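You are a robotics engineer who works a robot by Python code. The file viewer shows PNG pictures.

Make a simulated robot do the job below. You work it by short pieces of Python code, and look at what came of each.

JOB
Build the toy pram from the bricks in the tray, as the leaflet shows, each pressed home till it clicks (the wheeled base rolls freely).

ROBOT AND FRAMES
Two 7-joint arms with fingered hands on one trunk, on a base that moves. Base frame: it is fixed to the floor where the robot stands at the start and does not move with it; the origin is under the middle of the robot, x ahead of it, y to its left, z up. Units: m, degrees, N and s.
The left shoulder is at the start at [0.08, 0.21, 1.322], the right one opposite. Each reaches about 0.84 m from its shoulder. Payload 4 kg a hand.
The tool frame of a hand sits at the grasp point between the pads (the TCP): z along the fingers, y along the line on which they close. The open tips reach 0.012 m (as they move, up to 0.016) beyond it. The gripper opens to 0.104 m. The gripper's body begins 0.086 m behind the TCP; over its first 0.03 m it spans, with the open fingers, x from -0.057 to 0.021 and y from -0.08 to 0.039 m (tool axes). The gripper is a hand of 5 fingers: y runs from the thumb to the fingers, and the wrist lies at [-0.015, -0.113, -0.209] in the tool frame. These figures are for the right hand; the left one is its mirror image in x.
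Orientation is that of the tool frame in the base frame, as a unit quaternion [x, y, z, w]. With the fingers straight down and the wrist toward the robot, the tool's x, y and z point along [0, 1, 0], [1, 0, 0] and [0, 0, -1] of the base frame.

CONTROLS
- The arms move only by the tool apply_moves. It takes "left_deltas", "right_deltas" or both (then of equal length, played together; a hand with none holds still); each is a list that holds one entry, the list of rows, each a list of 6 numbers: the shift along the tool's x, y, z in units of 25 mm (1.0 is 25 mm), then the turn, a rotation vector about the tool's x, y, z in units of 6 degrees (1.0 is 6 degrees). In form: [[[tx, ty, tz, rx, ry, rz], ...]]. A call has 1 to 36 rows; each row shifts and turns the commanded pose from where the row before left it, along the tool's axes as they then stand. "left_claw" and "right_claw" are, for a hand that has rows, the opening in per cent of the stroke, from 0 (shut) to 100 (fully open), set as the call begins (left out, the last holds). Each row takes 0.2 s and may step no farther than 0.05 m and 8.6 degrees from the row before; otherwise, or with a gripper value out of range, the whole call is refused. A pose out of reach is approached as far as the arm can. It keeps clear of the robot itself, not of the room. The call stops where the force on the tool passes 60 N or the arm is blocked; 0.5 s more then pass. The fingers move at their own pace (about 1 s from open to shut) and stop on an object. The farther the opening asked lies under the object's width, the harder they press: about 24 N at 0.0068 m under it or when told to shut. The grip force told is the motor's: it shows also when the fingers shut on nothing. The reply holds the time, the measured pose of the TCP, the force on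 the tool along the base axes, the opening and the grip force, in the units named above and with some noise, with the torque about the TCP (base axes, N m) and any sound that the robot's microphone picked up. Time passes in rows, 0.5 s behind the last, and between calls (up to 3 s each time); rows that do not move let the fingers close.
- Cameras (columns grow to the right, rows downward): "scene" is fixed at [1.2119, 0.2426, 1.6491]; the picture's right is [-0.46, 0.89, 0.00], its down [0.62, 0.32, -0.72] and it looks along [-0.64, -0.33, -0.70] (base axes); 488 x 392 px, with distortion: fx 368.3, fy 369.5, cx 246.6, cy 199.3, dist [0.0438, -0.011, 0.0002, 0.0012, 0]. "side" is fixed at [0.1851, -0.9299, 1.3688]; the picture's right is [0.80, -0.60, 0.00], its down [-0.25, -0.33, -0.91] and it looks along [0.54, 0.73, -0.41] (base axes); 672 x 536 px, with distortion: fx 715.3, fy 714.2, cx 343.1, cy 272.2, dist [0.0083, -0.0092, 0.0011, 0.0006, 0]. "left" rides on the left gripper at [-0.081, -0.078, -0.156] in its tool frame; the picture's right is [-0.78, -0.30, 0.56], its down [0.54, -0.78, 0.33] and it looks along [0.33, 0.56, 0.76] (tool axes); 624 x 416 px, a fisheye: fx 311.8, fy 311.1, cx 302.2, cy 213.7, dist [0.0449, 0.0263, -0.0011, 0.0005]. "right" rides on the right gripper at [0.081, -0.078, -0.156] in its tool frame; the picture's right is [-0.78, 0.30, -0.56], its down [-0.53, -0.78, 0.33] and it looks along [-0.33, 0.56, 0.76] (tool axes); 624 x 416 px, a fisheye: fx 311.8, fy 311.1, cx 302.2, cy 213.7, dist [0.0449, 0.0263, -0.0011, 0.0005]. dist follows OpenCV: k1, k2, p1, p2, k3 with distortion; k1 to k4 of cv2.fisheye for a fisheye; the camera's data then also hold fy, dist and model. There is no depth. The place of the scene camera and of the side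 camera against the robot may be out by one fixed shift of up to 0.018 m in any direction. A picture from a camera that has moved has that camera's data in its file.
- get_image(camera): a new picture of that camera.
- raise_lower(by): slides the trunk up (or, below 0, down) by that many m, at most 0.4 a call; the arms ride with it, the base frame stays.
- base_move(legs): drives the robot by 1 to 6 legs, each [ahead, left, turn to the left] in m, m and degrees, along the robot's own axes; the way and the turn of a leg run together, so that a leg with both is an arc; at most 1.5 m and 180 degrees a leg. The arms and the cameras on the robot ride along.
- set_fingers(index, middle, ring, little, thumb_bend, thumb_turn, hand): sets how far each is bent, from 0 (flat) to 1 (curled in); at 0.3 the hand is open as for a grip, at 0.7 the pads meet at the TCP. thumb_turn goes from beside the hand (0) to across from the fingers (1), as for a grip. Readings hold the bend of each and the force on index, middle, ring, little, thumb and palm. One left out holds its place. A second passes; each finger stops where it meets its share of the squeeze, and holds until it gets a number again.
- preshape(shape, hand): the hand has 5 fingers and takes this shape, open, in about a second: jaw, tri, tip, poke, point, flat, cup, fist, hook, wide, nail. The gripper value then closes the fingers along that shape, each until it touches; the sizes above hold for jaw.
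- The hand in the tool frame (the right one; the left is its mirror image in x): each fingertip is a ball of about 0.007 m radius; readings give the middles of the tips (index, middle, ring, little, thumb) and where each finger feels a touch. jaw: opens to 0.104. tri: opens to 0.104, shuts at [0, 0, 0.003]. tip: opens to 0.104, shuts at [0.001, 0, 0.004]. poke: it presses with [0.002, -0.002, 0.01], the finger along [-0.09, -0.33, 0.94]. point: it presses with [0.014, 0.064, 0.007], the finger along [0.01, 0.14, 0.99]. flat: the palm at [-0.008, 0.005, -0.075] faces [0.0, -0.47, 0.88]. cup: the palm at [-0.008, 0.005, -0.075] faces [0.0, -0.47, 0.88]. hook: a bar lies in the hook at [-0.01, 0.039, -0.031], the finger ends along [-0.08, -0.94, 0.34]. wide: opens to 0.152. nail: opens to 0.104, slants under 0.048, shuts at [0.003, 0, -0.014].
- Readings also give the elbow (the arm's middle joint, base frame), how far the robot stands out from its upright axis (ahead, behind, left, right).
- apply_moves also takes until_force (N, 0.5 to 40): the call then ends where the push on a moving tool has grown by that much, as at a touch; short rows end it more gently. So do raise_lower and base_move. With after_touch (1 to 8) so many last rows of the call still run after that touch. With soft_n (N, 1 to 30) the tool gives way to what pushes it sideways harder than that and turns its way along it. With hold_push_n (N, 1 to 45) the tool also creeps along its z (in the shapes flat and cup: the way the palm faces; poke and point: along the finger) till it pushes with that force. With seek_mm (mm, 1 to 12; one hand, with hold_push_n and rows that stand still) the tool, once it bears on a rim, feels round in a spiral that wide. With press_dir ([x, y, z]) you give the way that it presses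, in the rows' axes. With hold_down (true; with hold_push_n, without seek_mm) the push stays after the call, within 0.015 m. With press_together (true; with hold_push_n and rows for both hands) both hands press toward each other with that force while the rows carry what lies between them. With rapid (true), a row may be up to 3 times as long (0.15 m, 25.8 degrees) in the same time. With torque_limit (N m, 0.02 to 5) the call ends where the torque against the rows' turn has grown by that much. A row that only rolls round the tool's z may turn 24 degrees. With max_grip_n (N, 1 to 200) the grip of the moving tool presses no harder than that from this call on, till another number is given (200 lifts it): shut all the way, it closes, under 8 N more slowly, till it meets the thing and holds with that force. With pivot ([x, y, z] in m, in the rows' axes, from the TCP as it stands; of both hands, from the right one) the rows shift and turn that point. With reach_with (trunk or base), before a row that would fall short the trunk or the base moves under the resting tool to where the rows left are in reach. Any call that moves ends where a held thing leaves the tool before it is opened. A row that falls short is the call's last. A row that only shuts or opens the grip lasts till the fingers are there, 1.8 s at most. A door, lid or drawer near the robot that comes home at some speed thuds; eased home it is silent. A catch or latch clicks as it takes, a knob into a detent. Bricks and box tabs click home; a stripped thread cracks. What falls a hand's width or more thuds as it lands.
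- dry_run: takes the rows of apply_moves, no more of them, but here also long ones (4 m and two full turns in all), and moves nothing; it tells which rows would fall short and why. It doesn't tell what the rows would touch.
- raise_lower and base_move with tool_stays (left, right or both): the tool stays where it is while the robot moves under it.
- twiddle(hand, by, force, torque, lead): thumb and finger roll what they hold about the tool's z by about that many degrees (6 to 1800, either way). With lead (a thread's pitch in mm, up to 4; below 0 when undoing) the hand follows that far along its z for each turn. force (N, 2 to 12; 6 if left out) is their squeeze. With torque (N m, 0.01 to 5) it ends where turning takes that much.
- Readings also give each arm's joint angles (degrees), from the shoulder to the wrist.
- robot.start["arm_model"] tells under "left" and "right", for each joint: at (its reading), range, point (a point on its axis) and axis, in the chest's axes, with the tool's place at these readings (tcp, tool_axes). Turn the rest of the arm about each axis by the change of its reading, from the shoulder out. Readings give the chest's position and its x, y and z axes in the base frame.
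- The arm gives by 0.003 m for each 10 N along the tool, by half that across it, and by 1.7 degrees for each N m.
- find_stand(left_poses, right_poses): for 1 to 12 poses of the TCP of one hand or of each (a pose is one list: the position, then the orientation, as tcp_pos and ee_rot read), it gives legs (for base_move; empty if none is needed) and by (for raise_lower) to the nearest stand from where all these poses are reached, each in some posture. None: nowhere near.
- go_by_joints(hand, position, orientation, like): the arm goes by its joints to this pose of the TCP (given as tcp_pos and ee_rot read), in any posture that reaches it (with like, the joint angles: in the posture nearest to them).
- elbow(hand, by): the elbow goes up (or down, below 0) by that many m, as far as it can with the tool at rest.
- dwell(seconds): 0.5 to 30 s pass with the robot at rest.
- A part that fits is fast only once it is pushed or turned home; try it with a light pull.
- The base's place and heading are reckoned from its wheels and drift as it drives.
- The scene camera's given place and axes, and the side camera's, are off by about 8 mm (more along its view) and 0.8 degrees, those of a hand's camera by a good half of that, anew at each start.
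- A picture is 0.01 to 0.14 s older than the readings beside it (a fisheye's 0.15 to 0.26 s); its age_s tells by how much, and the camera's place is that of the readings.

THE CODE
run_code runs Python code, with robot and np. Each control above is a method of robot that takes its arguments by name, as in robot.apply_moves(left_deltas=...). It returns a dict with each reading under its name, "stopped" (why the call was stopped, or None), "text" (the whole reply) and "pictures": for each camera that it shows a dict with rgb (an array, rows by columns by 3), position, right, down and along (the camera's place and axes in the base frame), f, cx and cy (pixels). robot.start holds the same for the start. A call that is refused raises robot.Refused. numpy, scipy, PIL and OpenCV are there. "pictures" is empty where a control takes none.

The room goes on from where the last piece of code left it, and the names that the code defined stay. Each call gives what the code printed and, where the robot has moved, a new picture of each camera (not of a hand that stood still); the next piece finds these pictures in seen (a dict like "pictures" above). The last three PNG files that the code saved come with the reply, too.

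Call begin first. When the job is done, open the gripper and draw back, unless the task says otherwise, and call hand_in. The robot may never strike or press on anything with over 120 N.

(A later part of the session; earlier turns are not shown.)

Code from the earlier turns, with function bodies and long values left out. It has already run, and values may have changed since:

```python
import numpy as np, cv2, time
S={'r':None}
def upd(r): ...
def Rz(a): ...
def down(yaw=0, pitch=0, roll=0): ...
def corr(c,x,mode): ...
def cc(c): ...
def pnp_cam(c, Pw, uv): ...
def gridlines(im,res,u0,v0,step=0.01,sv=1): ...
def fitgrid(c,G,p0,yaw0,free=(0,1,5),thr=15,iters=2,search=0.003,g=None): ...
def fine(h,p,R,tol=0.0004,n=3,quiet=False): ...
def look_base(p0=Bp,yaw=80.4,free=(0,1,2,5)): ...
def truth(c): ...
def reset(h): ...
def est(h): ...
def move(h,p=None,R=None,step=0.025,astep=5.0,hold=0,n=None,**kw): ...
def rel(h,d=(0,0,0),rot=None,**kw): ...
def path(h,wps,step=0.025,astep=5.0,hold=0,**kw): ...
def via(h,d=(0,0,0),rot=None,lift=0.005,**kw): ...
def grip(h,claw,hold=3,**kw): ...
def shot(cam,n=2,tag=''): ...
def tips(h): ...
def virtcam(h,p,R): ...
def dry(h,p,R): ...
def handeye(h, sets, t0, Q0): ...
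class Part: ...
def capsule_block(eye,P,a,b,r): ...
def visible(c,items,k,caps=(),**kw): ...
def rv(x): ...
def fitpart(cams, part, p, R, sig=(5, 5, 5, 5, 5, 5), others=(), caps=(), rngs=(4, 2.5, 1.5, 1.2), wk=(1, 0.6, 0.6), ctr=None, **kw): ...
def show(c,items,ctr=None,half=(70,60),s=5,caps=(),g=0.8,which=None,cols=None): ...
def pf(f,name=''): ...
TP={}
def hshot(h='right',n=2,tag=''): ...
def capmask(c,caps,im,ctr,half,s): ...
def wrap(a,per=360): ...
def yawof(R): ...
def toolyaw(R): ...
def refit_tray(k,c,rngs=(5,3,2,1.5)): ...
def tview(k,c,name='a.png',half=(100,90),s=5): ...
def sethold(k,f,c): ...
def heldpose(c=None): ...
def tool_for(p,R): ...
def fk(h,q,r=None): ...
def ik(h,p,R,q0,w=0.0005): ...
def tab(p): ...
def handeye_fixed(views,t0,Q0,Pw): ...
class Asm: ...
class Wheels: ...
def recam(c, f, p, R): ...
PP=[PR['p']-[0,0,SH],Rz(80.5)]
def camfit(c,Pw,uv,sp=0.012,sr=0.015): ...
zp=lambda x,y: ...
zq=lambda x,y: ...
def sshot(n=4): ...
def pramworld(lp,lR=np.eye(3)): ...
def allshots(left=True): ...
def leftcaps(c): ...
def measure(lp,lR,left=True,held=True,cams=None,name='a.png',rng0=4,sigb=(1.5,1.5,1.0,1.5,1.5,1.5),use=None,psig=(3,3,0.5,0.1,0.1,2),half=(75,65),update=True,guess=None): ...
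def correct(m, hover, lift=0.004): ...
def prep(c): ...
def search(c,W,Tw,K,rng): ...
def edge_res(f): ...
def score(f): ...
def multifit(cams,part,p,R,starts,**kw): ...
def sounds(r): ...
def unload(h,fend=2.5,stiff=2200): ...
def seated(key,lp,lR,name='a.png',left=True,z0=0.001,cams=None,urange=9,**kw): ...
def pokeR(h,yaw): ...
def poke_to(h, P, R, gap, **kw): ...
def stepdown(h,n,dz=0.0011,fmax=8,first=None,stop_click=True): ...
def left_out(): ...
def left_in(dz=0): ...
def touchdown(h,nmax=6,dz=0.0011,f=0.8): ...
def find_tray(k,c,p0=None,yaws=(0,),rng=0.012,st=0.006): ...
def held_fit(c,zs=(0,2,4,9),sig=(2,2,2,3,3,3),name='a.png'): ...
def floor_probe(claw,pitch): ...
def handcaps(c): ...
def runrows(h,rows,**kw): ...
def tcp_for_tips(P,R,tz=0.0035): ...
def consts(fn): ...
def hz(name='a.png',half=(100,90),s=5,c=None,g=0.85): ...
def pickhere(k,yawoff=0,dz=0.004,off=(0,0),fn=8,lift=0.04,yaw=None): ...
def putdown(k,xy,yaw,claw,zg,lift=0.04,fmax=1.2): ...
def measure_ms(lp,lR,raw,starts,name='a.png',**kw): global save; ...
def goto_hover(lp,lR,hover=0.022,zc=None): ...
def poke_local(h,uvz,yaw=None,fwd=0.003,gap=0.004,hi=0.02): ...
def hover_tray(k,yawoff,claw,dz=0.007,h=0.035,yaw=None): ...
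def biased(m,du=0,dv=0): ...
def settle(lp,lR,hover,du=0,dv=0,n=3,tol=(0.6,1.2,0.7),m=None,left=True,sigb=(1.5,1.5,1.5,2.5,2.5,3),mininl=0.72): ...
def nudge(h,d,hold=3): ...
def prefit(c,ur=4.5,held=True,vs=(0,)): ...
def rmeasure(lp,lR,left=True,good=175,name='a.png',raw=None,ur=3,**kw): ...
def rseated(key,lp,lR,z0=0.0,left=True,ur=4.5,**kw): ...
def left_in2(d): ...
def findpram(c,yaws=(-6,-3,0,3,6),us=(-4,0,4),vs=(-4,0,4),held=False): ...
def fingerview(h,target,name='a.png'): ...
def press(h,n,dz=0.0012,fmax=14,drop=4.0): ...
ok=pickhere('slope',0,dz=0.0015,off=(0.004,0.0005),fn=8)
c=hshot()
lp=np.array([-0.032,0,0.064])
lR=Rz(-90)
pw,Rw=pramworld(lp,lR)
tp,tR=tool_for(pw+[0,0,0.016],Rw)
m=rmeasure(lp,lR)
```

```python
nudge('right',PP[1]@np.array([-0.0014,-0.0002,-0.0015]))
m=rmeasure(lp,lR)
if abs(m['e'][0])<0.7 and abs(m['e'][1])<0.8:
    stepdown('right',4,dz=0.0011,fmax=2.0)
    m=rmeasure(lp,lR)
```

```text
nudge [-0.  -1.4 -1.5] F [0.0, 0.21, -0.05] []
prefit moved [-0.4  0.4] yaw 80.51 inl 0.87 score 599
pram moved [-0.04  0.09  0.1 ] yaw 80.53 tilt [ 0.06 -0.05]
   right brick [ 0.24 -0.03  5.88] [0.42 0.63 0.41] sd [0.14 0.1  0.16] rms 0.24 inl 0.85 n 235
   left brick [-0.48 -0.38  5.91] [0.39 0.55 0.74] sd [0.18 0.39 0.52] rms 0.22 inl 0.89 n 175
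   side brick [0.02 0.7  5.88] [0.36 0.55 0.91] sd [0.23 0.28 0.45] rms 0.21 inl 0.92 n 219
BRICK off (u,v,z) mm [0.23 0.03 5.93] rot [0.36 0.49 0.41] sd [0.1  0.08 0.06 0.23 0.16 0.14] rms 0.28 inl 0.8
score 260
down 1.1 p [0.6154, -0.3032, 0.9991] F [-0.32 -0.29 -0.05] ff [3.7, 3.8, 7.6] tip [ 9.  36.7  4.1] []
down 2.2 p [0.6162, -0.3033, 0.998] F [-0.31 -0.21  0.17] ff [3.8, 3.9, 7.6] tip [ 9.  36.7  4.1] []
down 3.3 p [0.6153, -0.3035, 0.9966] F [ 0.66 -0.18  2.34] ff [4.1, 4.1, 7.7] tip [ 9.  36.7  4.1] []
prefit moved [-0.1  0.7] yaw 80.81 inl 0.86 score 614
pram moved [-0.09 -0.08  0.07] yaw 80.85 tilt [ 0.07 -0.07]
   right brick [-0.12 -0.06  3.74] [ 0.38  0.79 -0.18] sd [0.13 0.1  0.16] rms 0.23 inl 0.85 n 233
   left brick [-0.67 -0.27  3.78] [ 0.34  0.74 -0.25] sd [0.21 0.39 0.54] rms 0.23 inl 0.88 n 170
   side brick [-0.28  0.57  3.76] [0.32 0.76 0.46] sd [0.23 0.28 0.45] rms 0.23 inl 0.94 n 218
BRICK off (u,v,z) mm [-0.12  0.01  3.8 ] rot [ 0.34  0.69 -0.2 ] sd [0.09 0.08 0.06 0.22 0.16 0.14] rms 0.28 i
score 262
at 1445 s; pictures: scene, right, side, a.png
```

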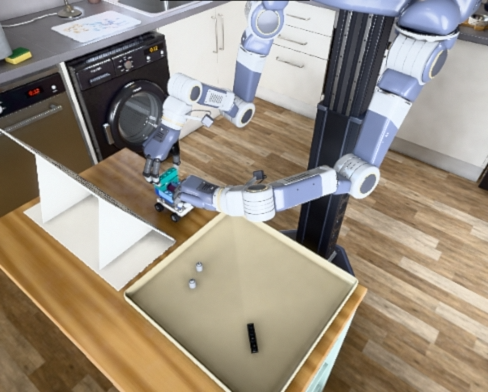

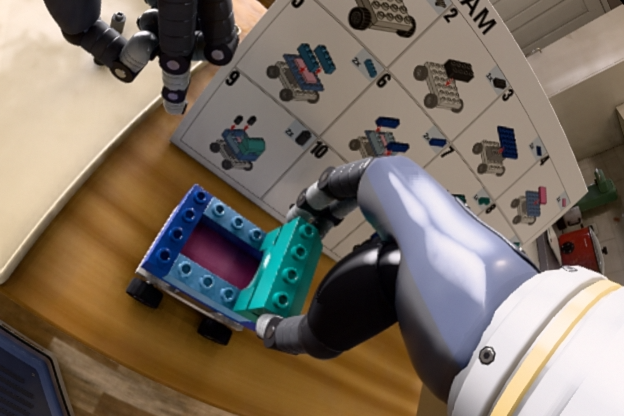

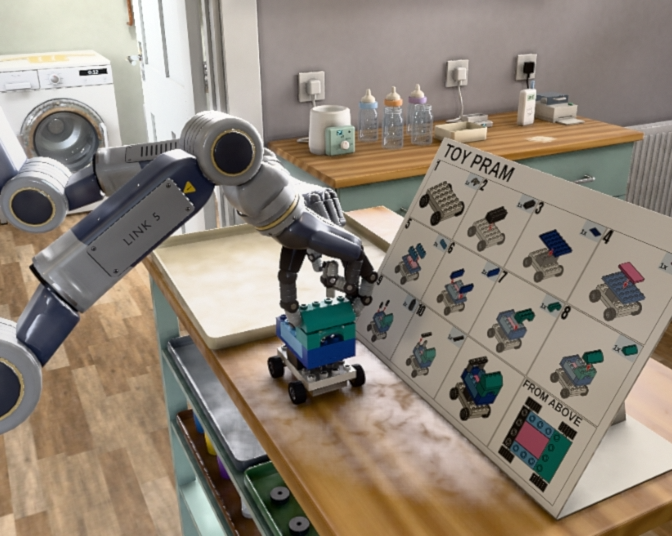

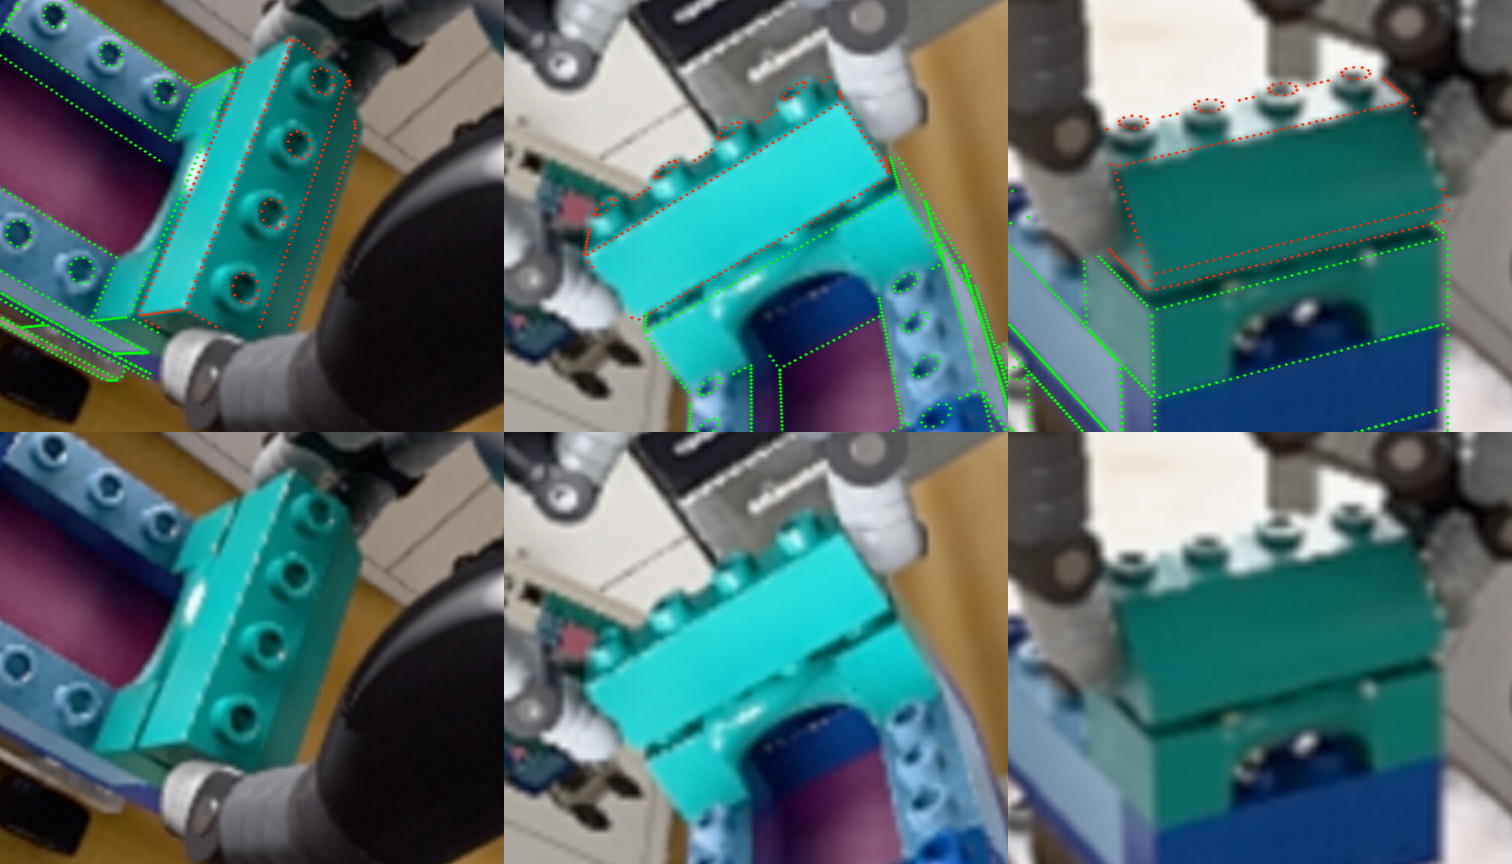

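```python
Pt,Rp=poke_local('left',(0.024,-0.0235,0.0492),yaw=yawof(PP[1])-180)
print(S['r']['left_mean force'],S['r']['left_finger forces'],S['r']['right_mean force'] if 'right_mean force' in S['r'] else '')
fingerview('left',np.array([0.024,-0.024,0.0492]))
press('left',7,dz=0.0012,fmax=3.0)
print('tip local',(PP[1].T@(tips('left')[0]-PP[0])*1000).round(1))
```

```text
tip local [ 27.  -23.3  58.8]
[0.13, 0.09, 0.15] [0.0, 0.0, 0.1, 0.0, 0.0, 0.0] [0.58, -0.6, 2.44]
1.2 z 0.9763 F [ 0.25 -0.06 -0.2 ] ff [0.0, 0.0, 0.0] other [0.47, -0.39, 2.14] []
2.4 z 0.9772 F [-0.43 -0.02  0.28] ff [0.0, 0.0, 0.0] other [0.21, -0.43, 2.65] []
3.6 z 0.9767 F [-0.29 -0.19  0.06] ff [0.0, 0.1, 0.0] other [0.38, -0.19, 2.19] []
4.8 z 0.9736 F [-0.49 -0.47  1.2 ] ff [0.9, 0.1, 0.0] other [0.8, -0.03, 2.32] []
6.0 z 0.9736 F [-0.85  0.51  3.48] ff [4.4, 0.0, 0.1] other [0.55, -0.79, 1.7] []
tip local [ 27.9 -24.3  54.6]
at 1453 s; pictures: scene, left, side, a.png
```

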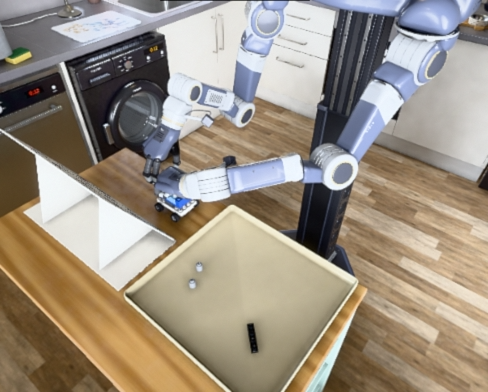

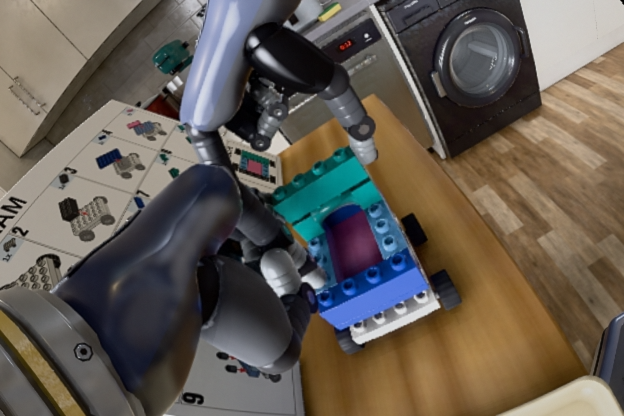

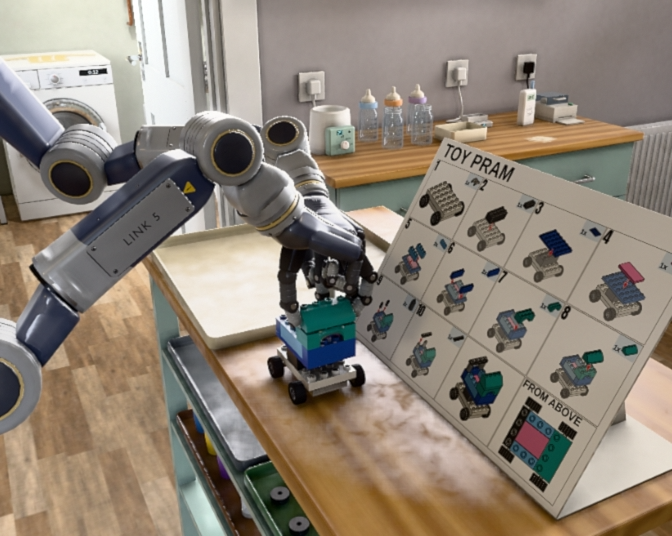

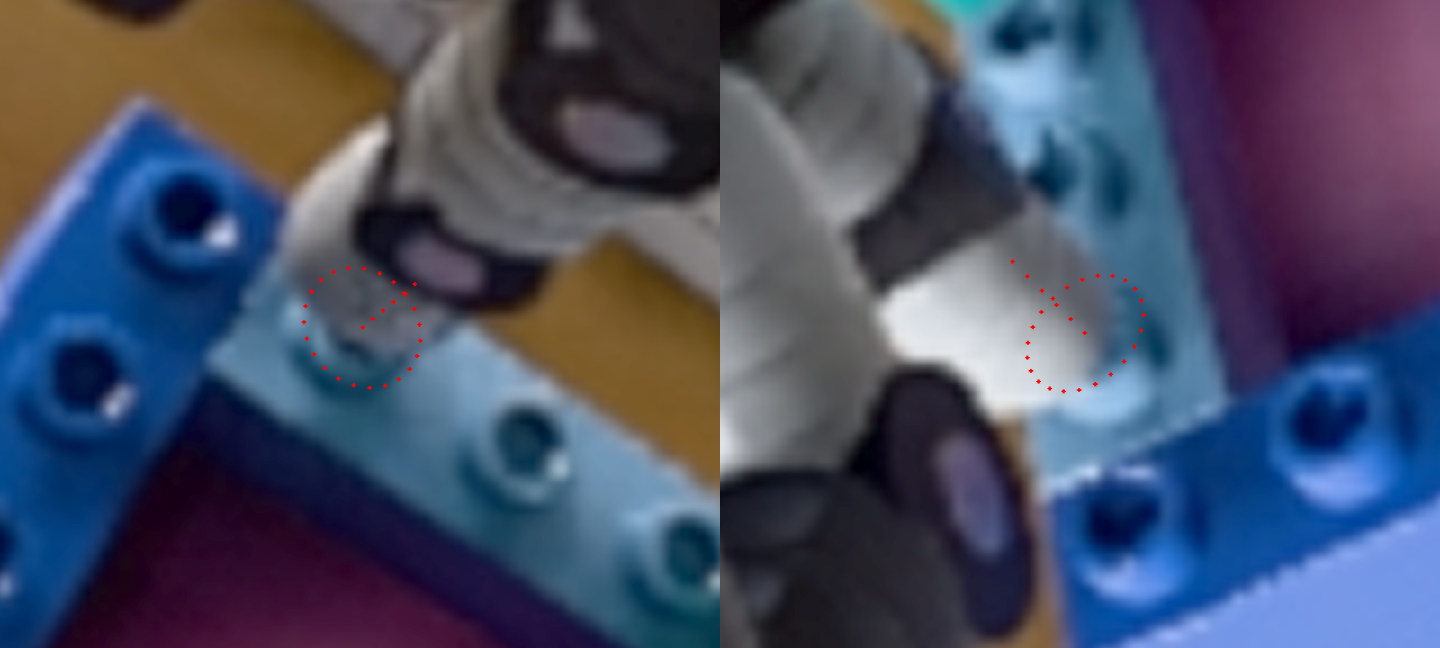

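```python
press('right',2,dz=0.0011,fmax=3.5)
grip('right',0,hold=4,max_grip_n=16)
res=press('right',3,dz=0.0012,fmax=7)
grip('right',0,hold=4,max_grip_n=200)
res=press('right',6,dz=0.0012,fmax=15.5,drop=2.5)
print(res, np.array(S['r']['right_fingertips'])[[0,1,4]], S['r'].get('right_touch'))
m=rseated('slope',lp,lR,z0=0.002)
```

```text
1.1 z 0.9961 F [ 1.44 -0.64  3.65] ff [4.4, 4.4, 7.6] other [-0.18, 0.16, 3.15] []
r p=[ 0.615  -0.3036  0.9961] yaw=-8.8 z=[-0.009 -0.042 -0.999] F=[1.6, -0.5, 4.0] M=[0.02, -0.07, -0.04] w=0.0563 g=15.9 ff=[8.7, 9.0, 0.1, 0.0, 16.4, 0.0] | right joints allow a turn about the tool's z of: [70.0, -200.0]
1.2 z 0.9957 F [ 1.28 -1.3   5.44] ff [8.6, 8.8, 16.6] other [0.05, 0.85, 3.2] []
2.4 z 0.9954 F [ 1.3  -0.78  7.48] ff [8.8, 9.1, 16.7] other [0.28, 0.28, 2.87] []
r p=[ 0.6164 -0.3046  0.9963] yaw=-8.8 z=[-0.008 -0.043 -0.999] F=[0.9, -0.5, 7.6] M=[0.0, 0.0, -0.05] w=0.0536 g=23.9 ff=[12.3, 12.3, 0.0, 0.0, 23.7, 0.0] | right joints allow a turn about the tool's z of: [70.0, -200.0]
1.2 z 0.9961 F [-0.3  -0.13  9.49] ff [11.9, 12.3, 24.6] other [0.59, 0.71, 2.8] []
2.4 z 0.9959 F [ 0.09 -0.86 11.66] ff [12.1, 12.6, 24.3] other [0.49, 0.49, 2.69] []
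3.6 z 0.9955 F [-1.28 -0.6  13.52] ff [11.9, 12.0, 25.0] other [0.9, 0.33, 2.33] []
4.8 z 0.9952 F [-0.3  -0.43 14.97] ff [12.1, 12.4, 24.7] other [0.69, 0.32, 2.83] []
6.0 z 0.9942 F [-1.84 -0.29 16.11] ff [11.6, 11.8, 25.1] other [0.69, 0.77, 2.61] []
fmax [[ 0.0094  0.0368  0.0034]
 [-0.0089  0.0346  0.0053]
 [ 0.0002 -0.0372  0.0033]] [[0.0098, 0.0308, 0.0046], [-0.0087, 0.0316, 0.0035], None, None, [-0.0004, -0.0323, 0.0029]]
prefit moved [-1.3  1.4] yaw 80.92 inl 0.88 score 608
   right pram dx [-0.06 -0.33 -0.24  0.07  0.27 -0.12] rms 0.24 inl 0.90 n 1145
   left pram dx [-0.36 -0.46 -1.94  0.21  0.25 -0.22] rms 0.38 inl 0.70 n 1187
   side pram dx [ 1.67  0.24 -0.38 -0.2  -0.12 -0.27] rms 0.25 inl 0.89 n 996
pram moved [0.32 0.1  0.04] yaw 81.03 tilt [0.1  0.04]
   scores [145. 225. 224. 225. 224.] [2.1, 0.0, 0.1, 0.1, 0.2]
   right brick [-0.27 -0.36  2.63] [-0.37  4.47  0.14] sd [0.16 0.11 0.19] rms 0.28 inl 0.82 n 230
   left brick [-0.71 -0.35  2.62] [-0.39  4.4   0.1 ] sd [0.15 0.24 0.35] rms 0.23 inl 0.87 n 171
   side brick [-0.57  0.26  2.63] [-0.39  4.44  0.58] sd [0.26 0.28 0.48] rms 0.23 inl 0.91 n 217
BRICK off (u,v,z) mm [-0.4  -0.22  2.67] rot [-0.38  4.37 -0.02] sd [0.11 0.09 0.06 0.23 0.18 0.17] rms 0.28 inl 0.84
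at 1463 s; pictures: scene, right, side, a.png
```

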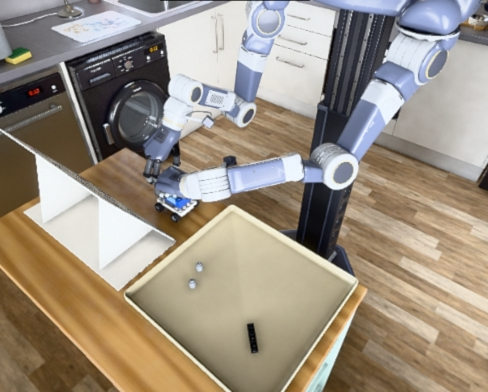

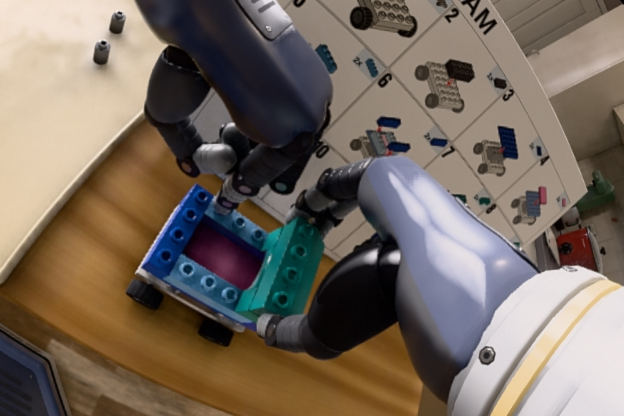

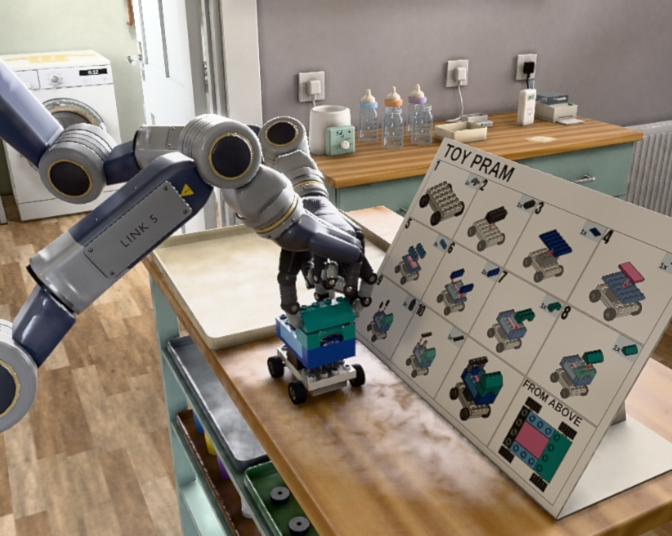

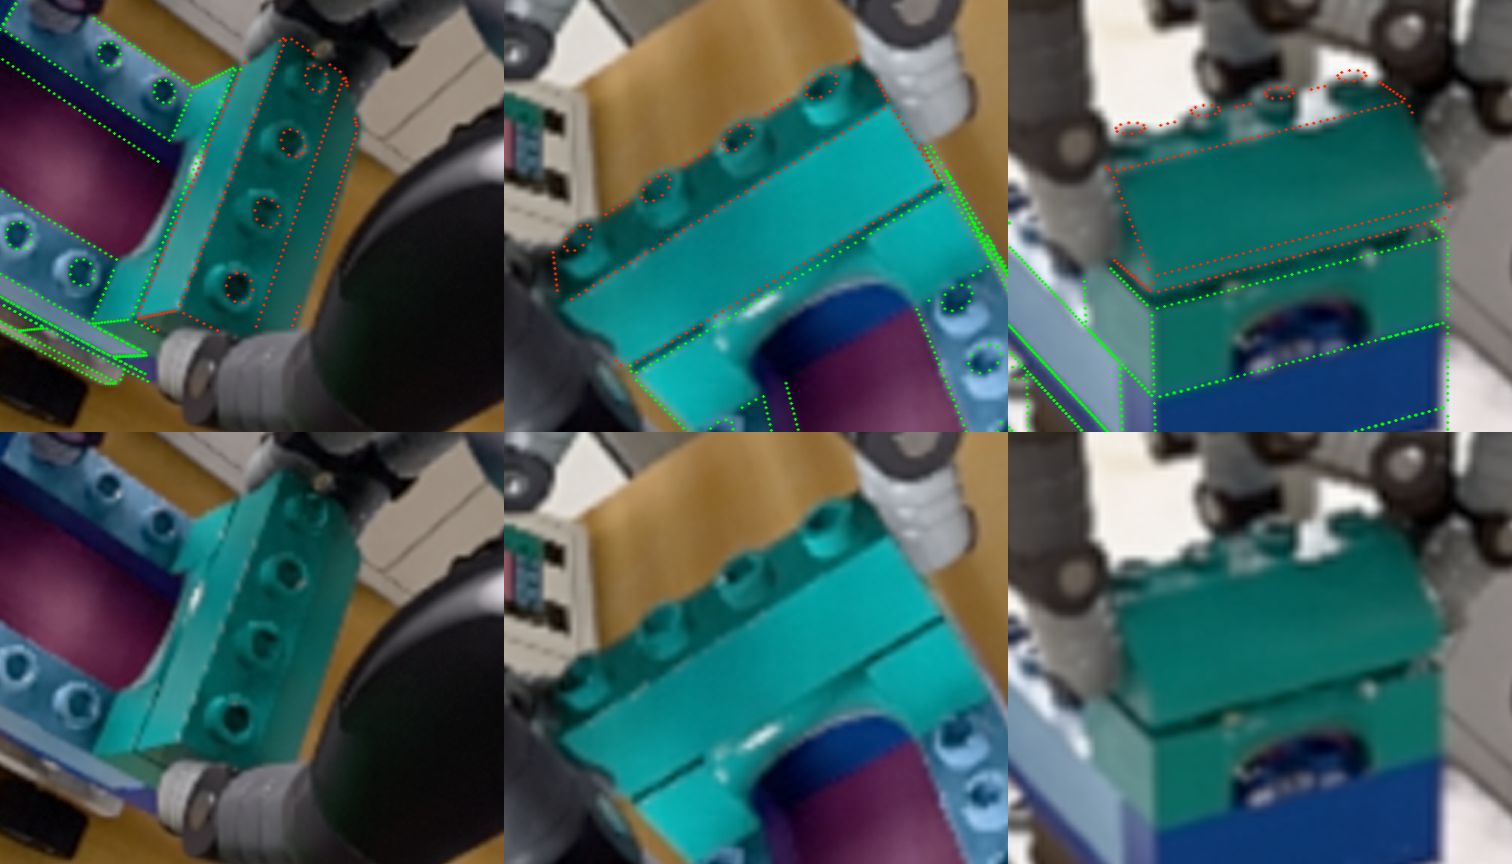

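```python
unload('right')
grip('right',76,hold=6,max_grip_n=200)
print(S['r']['left_mean force'] if 'left_mean force' in S['r'] else S['r']['left_force'])
rel('right',(0,0,0.03),step=0.006,hold=1)
upd(robot.preshape(shape='tip',hand='right')); reset('right')
grip('right',78,hold=4)
yw=yawof(PP[1])-90
Pg,_=pramworld(np.array([-0.037,0,0.064+0.003+0.008+0.0035]))
Rg=down(yw)
move('right',Pg+[0,0,0.025],Rg,step=0.006,hold=3)
print(np.array(S['r']['right_fingertips']).round(4))
print('tips local',[(PP[1].T@(t-PP[0])*1000).round(1) for t in tips('right')[[0,4]]])
m=rseated('slope',lp,lR,z0=0.002)
print(S['r']['left_finger forces'])
```

```text
unload F 15.45 up 5.6 []
  unload F 6.08 up 2.0 []
  F 2.07
r p=[ 0.6153 -0.3024  0.994 ] yaw=-8.8 z=[-0.012 -0.044 -0.999] F=[0.1, -1.0, -0.3] M=[0.0, -0.01, 0.0] w=0.0798 g=0.1 ff=[0.0, 0.0, 0.0, 0.0, 0.0, 0.0] | right joints allow a turn about the tool's z of: [70.0, -200.0]
[0.1, 0.31, 3.1]
r p=[ 0.6165 -0.3041  1.0256] yaw=-8.8 z=[-0.01  -0.043 -0.999] F=[0.2, 0.3, -0.3] M=[0.0, -0.02, 0.0] w=0.0798 g=0.0 ff=[0.0, 0.0, 0.1, 0.0, 0.0, 0.0] | right joints allow a turn about the tool's z of: [60.0, -200.0]
r p=[ 0.6159 -0.3041  1.0245] yaw=-8.8 z=[-0.012 -0.044 -0.999] F=[-0.7, -0.7, 0.8] M=[-0.04, -0.01, 0.0] w=0.0794 g=0.1 ff=[0.1, 0.0, 0.1, 0.0, 0.0, 0.0] | right joints allow a turn about the tool's z of: [60.0, -200.0]
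r p=[ 0.6146 -0.3123  1.0201] yaw=-9.0 z=[ 0.     0.003 -1.   ] F=[0.6, 0.2, -0.5] M=[0.01, -0.02, -0.04] w=0.0794 g=0.1 ff=[0.0, 0.0, 0.1, 0.0, 0.1, 0.0] | right joints allow a turn about the tool's z of: [70.0, -200.0]
[[ 0.0006  0.0481  0.0042]
 [-0.0093 -0.0038 -0.0469]
 [-0.0259 -0.0073 -0.055 ]
 [-0.0356 -0.009  -0.0619]
 [-0.0004 -0.0488  0.0035]]
tips local [array([-35.8, -47.7,  99.3]), array([-37.1,  49.2, 100. ])]
prefit moved [-2.  1.] yaw 81.06 inl 0.82 score 513
   right pram dx [-0.02 -0.22 -0.41 -0.03  0.21 -0.22] rms 0.24 inl 0.92 n 991
   left pram dx [-0.26  0.84 -1.87  0.11  0.24 -0.35] rms 0.34 inl 0.77 n 1208
   side pram dx [ 1.85  0.27 -0.3  -0.21 -0.09 -0.4 ] rms 0.25 inl 0.87 n 1045
pram moved [0.12 0.07 0.05] yaw 81.21 tilt [0.09 0.04]
   scores [311. 317. 317. 317. 315.] [0.3, 0.0, 0.0, 0.0, 0.1]
   right brick [-0.94 -0.39  2.9 ] [-1.08  6.52 -0.14] sd [0.09 0.09 0.15] rms 0.37 inl 0.72 n 301
   left brick [-1.25 -0.29  2.78] [-1.14  6.25  0.7 ] sd [0.08 0.22 0.28] rms 0.29 inl 0.79 n 209
   side brick [-1.11  0.36  2.78] [-0.88  6.37  0.42] sd [0.21 0.28 0.43] rms 0.25 inl 0.91 n 255
BRICK off (u,v,z) mm [-1.05 -0.23  2.84] rot [-1.07  6.37  0.3 ] sd [0.06 0.07 0.06 0.19 0.15 0.14] rms 0.31 inl 0.73
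[3.3, 0.0, 0.0, 0.1, 0.1, 0.0]
at 1475 s; pictures: scene, right, side, a.png
```

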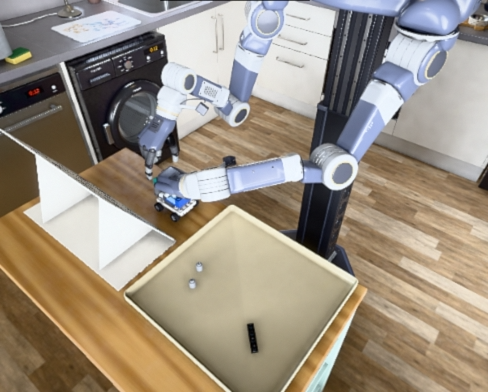

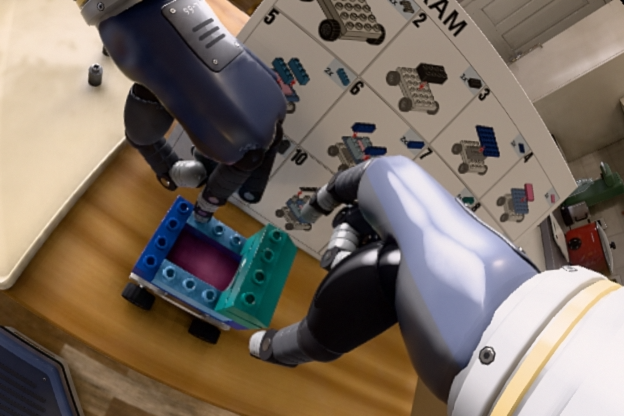

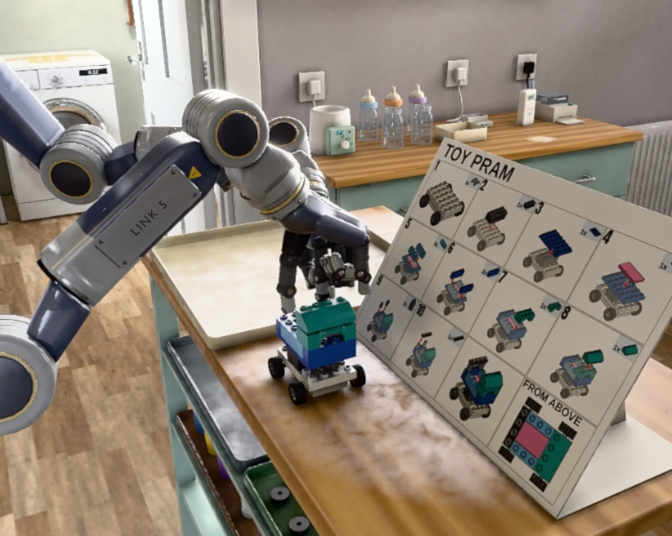

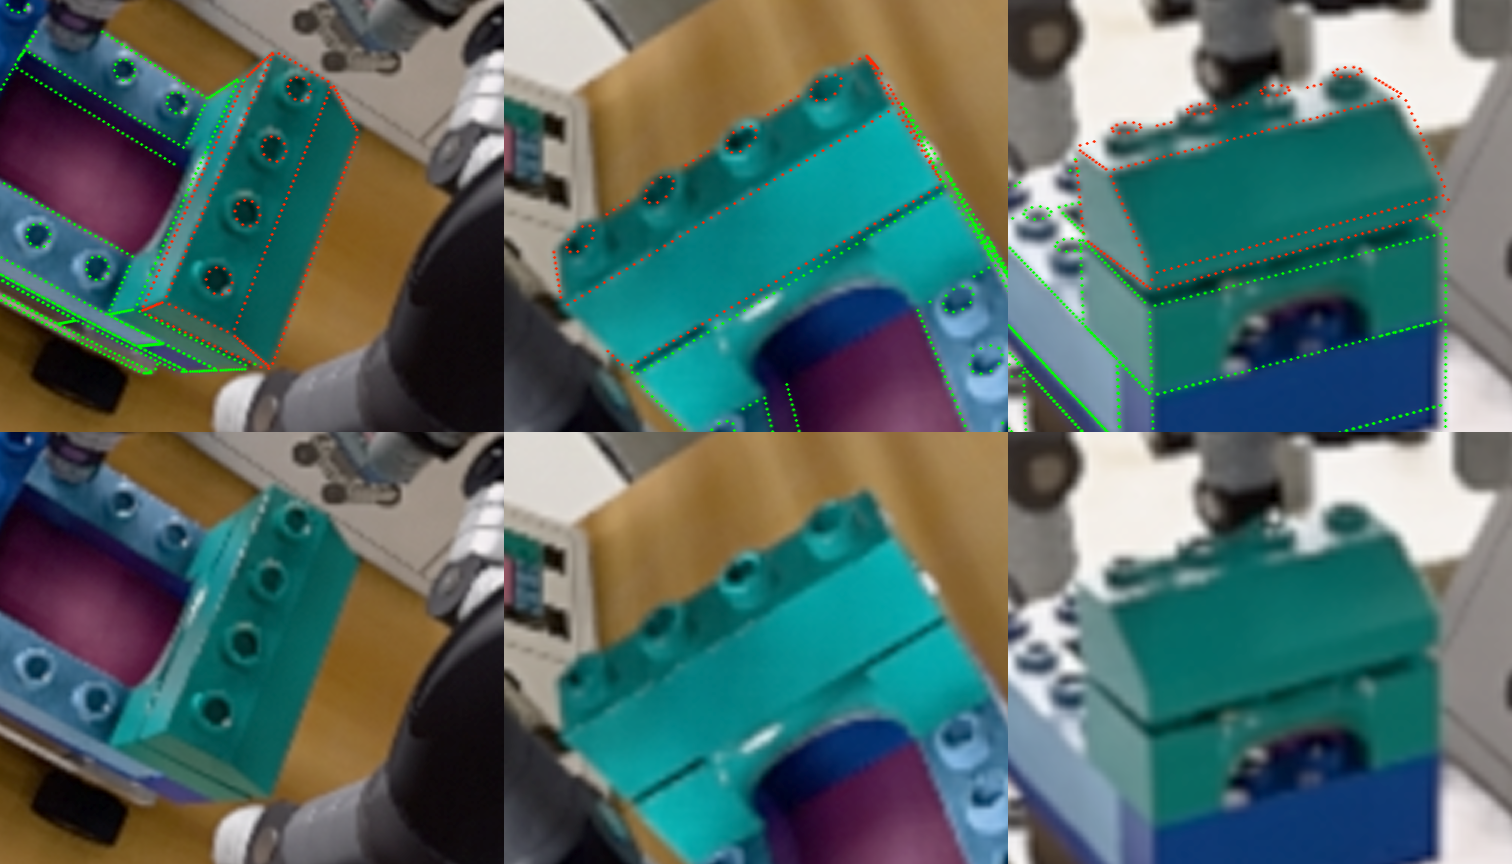

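```python
yw=yawof(PP[1])-90
Pg,_=pramworld(np.array([-0.0365,0,0.064+0.003+0.008+0.0035])); Rg=down(yw)
move('right',Pg+[0,0,0.012],Rg,step=0.005,hold=0,quiet=True)
r=move('right',Pg,Rg,step=0.004,hold=2,until_force=4)
print('tips local',[(PP[1].T@(t-PP[0])*1000).round(1) for t in tips('right')[[0,4]]])
grip('right',0,hold=7,max_grip_n=6)
print('tips local',[(PP[1].T@(t-PP[0])*1000).round(1) for t in tips('right')[[0,4]]], S['r'].get('right_touch'))
m=rseated('slope',lp,lR,z0=0.002)
```

```text
r p=[ 0.6163 -0.3138  0.9945] yaw=-9.0 z=[ 0.     0.003 -1.   ] F=[0.4, -0.3, -1.0] M=[0.0, -0.04, 0.02] w=0.0794 g=0.1 ff=[0.0, 0.0, 0.0, 0.2, 0.0, 0.0] | right joints allow a turn about the tool's z of: [70.0, -200.0]
tips local [array([-35.4, -49.7,  73.7]), array([-36.5,  47.2,  74.4])]
r p=[ 0.6162 -0.3139  0.9949] yaw=-9.0 z=[ 0.     0.003 -1.   ] F=[-0.7, -0.5, 0.9] M=[0.0, 0.03, 0.02] w=0.0606 g=6.2 ff=[5.0, 0.0, 0.0, 0.0, 5.5, 0.0] | right joints allow a turn about the tool's z of: [70.0, -200.0]
tips local [array([-36.1, -38.2,  74.7]), array([-35.7,  36.3,  75.2])] [[-0.0003, 0.0308, 0.0041], None, None, None, [-0.0001, -0.0333, 0.0032]]
prefit moved [0.4 0.6] yaw 81.30 inl 0.85 score 490
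   right pram dx [ 0.01 -0.35 -0.51 -0.09  0.27 -0.35] rms 0.24 inl 0.91 n 950
   left pram dx [-0.49  0.45 -1.65  0.24  0.24 -0.44] rms 0.37 inl 0.71 n 1202
   side pram dx [ 1.7  -0.23 -0.26 -0.18 -0.09 -0.48] rms 0.25 inl 0.85 n 998
pram moved [ 0.17  0.07 -0.02] yaw 81.60 tilt [0.09 0.03]
   scores [165. 171. 244. 244. 244.] [2.4, 2.1, 0.0, 0.0, 0.0]
   right brick [-0.2  -0.36  2.97] [-1.16  4.9  -0.13] sd [0.12 0.09 0.14] rms 0.28 inl 0.84 n 265
   left brick [-0.56 -0.31  2.89] [-1.15  4.97  0.25] sd [0.11 0.23 0.32] rms 0.26 inl 0.82 n 184
   side brick [-0.42 -0.48  2.99] [-1.3   4.9  -0.08] sd [0.29 0.29 0.52] rms 0.28 inl 0.88 n 198
BRICK off (u,v,z) mm [-0.25 -0.33  2.99] rot [-1.17  4.88 -0.03] sd [0.07 0.08 0.06 0.21 0.16 0.14] rms 0.28 inl 0.82
at 1481 s; pictures: scene, right, side, a.png
```

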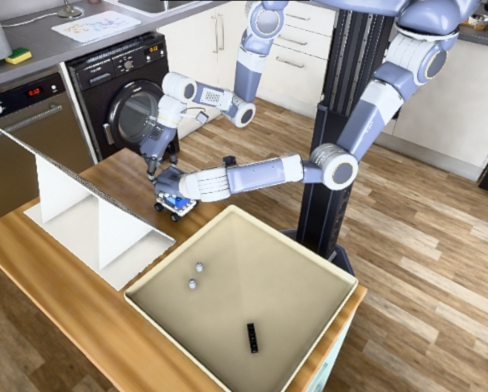

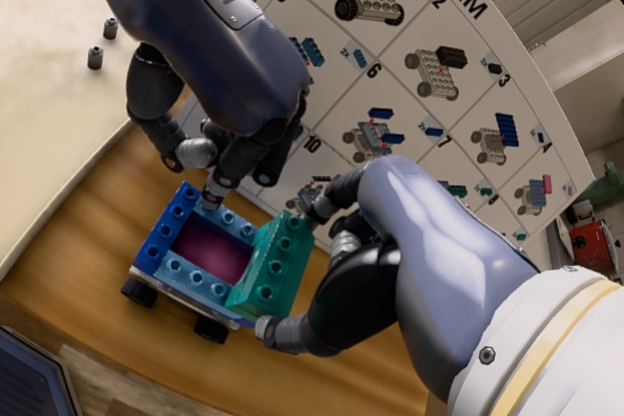

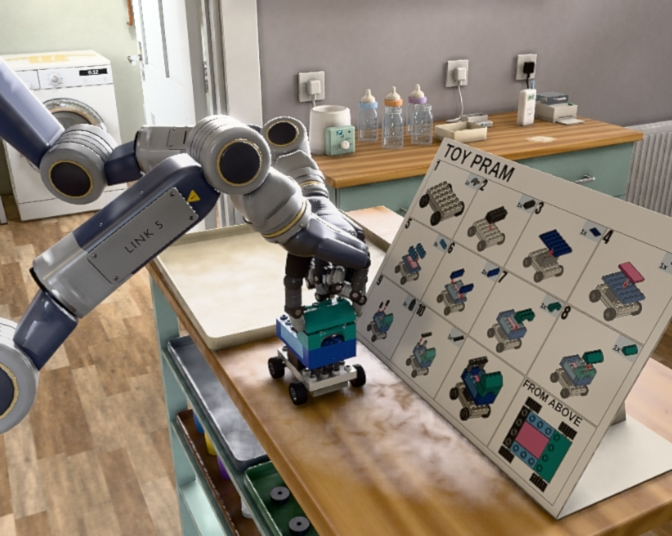

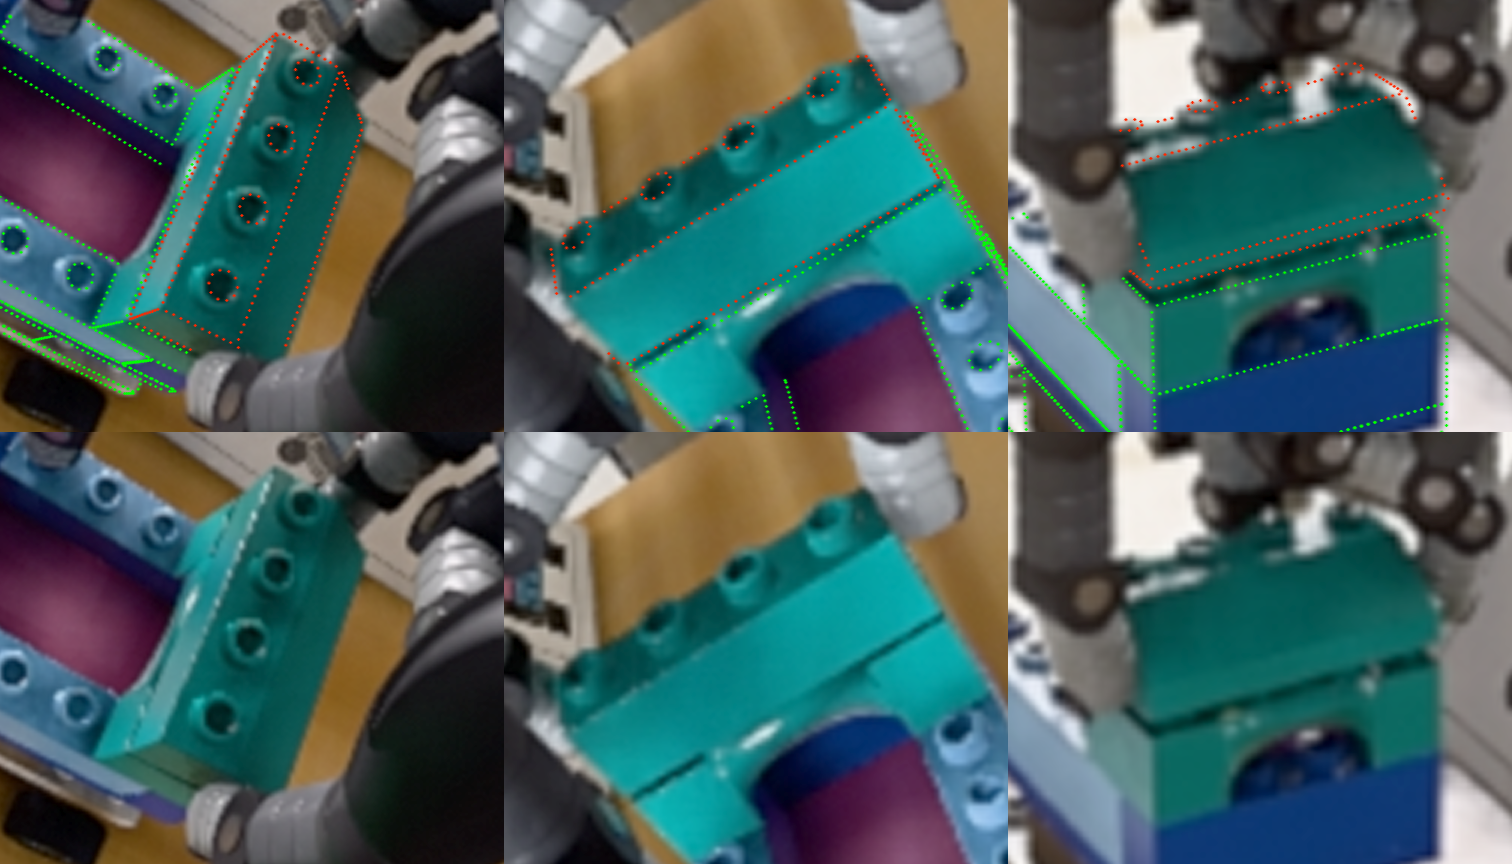

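```python
press('left',1,dz=0.0011,fmax=5)
press('right',1,dz=0.0012,fmax=5)
grip('right',0,hold=5,max_grip_n=200)
res=press('right',5,dz=0.0012,fmax=10.5,drop=2.5)
print(res,'tips local',[(PP[1].T@(t-PP[0])*1000).round(1) for t in tips('right')[[0,4]]], S['r'].get('right_touch'))
m=rseated('slope',lp,lR,z0=0.002)
```

```text
1.1 z 0.9737 F [ 0.06 -0.16  3.32] ff [3.5, 0.1, 0.0] other [-0.76, -0.13, 0.78] []
1.2 z 0.9945 F [-0.94 -0.06  2.69] ff [5.0, 0.1, 6.0] other [0.47, -0.24, 3.32] []
r p=[ 0.616  -0.3133  0.9942] yaw=-8.9 z=[ 0.     0.003 -1.   ] F=[-1.8, 0.4, 2.7] M=[0.0, 0.02, 0.08] w=0.0532 g=24.5 ff=[22.5, 0.0, 0.0, 0.0, 24.1, 0.0] | right joints allow a turn about the tool's z of: [70.0, -200.0]
1.2 z 0.9948 F [-1.48  0.22  3.98] ff [22.7, 0.0, 24.1] other [0.36, -0.65, 3.69] []
2.4 z 0.9946 F [-0.63  1.62  5.55] ff [22.8, 0.0, 24.3] other [-0.13, -0.76, 3.75] []
3.6 z 0.9943 F [-1.39  1.08  8.03] ff [23.5, 0.1, 24.2] other [0.66, -0.86, 3.15] []
4.8 z 0.9925 F [-2.13  0.79  9.1 ] ff [22.1, 0.1, 24.6] other [0.1, -0.92, 3.7] []
6.0 z 0.9923 F [-2.33  0.44 11.67] ff [22.1, 0.0, 24.5] other [0.34, -0.95, 3.28] []
fmax tips local [array([-36.4, -34.5,  71.7]), array([-35.8,  36.4,  71.8])] [[-0.0009, 0.0307, 0.0038], None, None, None, [-0.0003, -0.0327, 0.0023]]
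prefit moved [1.5 1.2] yaw 81.40 inl 0.86 score 482
   right pram dx [ 0.07  0.01 -1.22 -0.04  0.28 -0.17] rms 0.22 inl 0.93 n 956
   left pram dx [-0.27 -1.81 -2.72  0.16  0.33 -0.23] rms 0.37 inl 0.70 n 1190
   side pram dx [ 2.16 -0.82 -0.66 -0.19 -0.08 -0.26] rms 0.24 inl 0.88 n 992
pram moved [-0.14 -0.07 -0.06] yaw 81.47 tilt [ 0.09 -0.03]
   scores [243. 243. 243. 243. 243.] [0.0, 0.0, 0.0, 0.0, 0.0]
   right brick [-0.32 -0.3   2.55] [-0.92  3.67 -0.06] sd [0.12 0.09 0.15] rms 0.32 inl 0.80 n 260
   left brick [-0.66 -0.17  2.53] [-0.95  3.72 -0.01] sd [0.13 0.24 0.35] rms 0.26 inl 0.78 n 180
   side brick [-0.49 -0.28  2.61] [-1.02  3.7  -0.04] sd [0.29 0.29 0.51] rms 0.25 inl 0.89 n 193
BRICK off (u,v,z) mm [-0.36 -0.24  2.62] rot [-0.97  3.65 -0.02] sd [0.08 0.08 0.06 0.21 0.16 0.14] rms 0.28 inl 0.82
at 1489 s; pictures: scene, right, side, a.png
```

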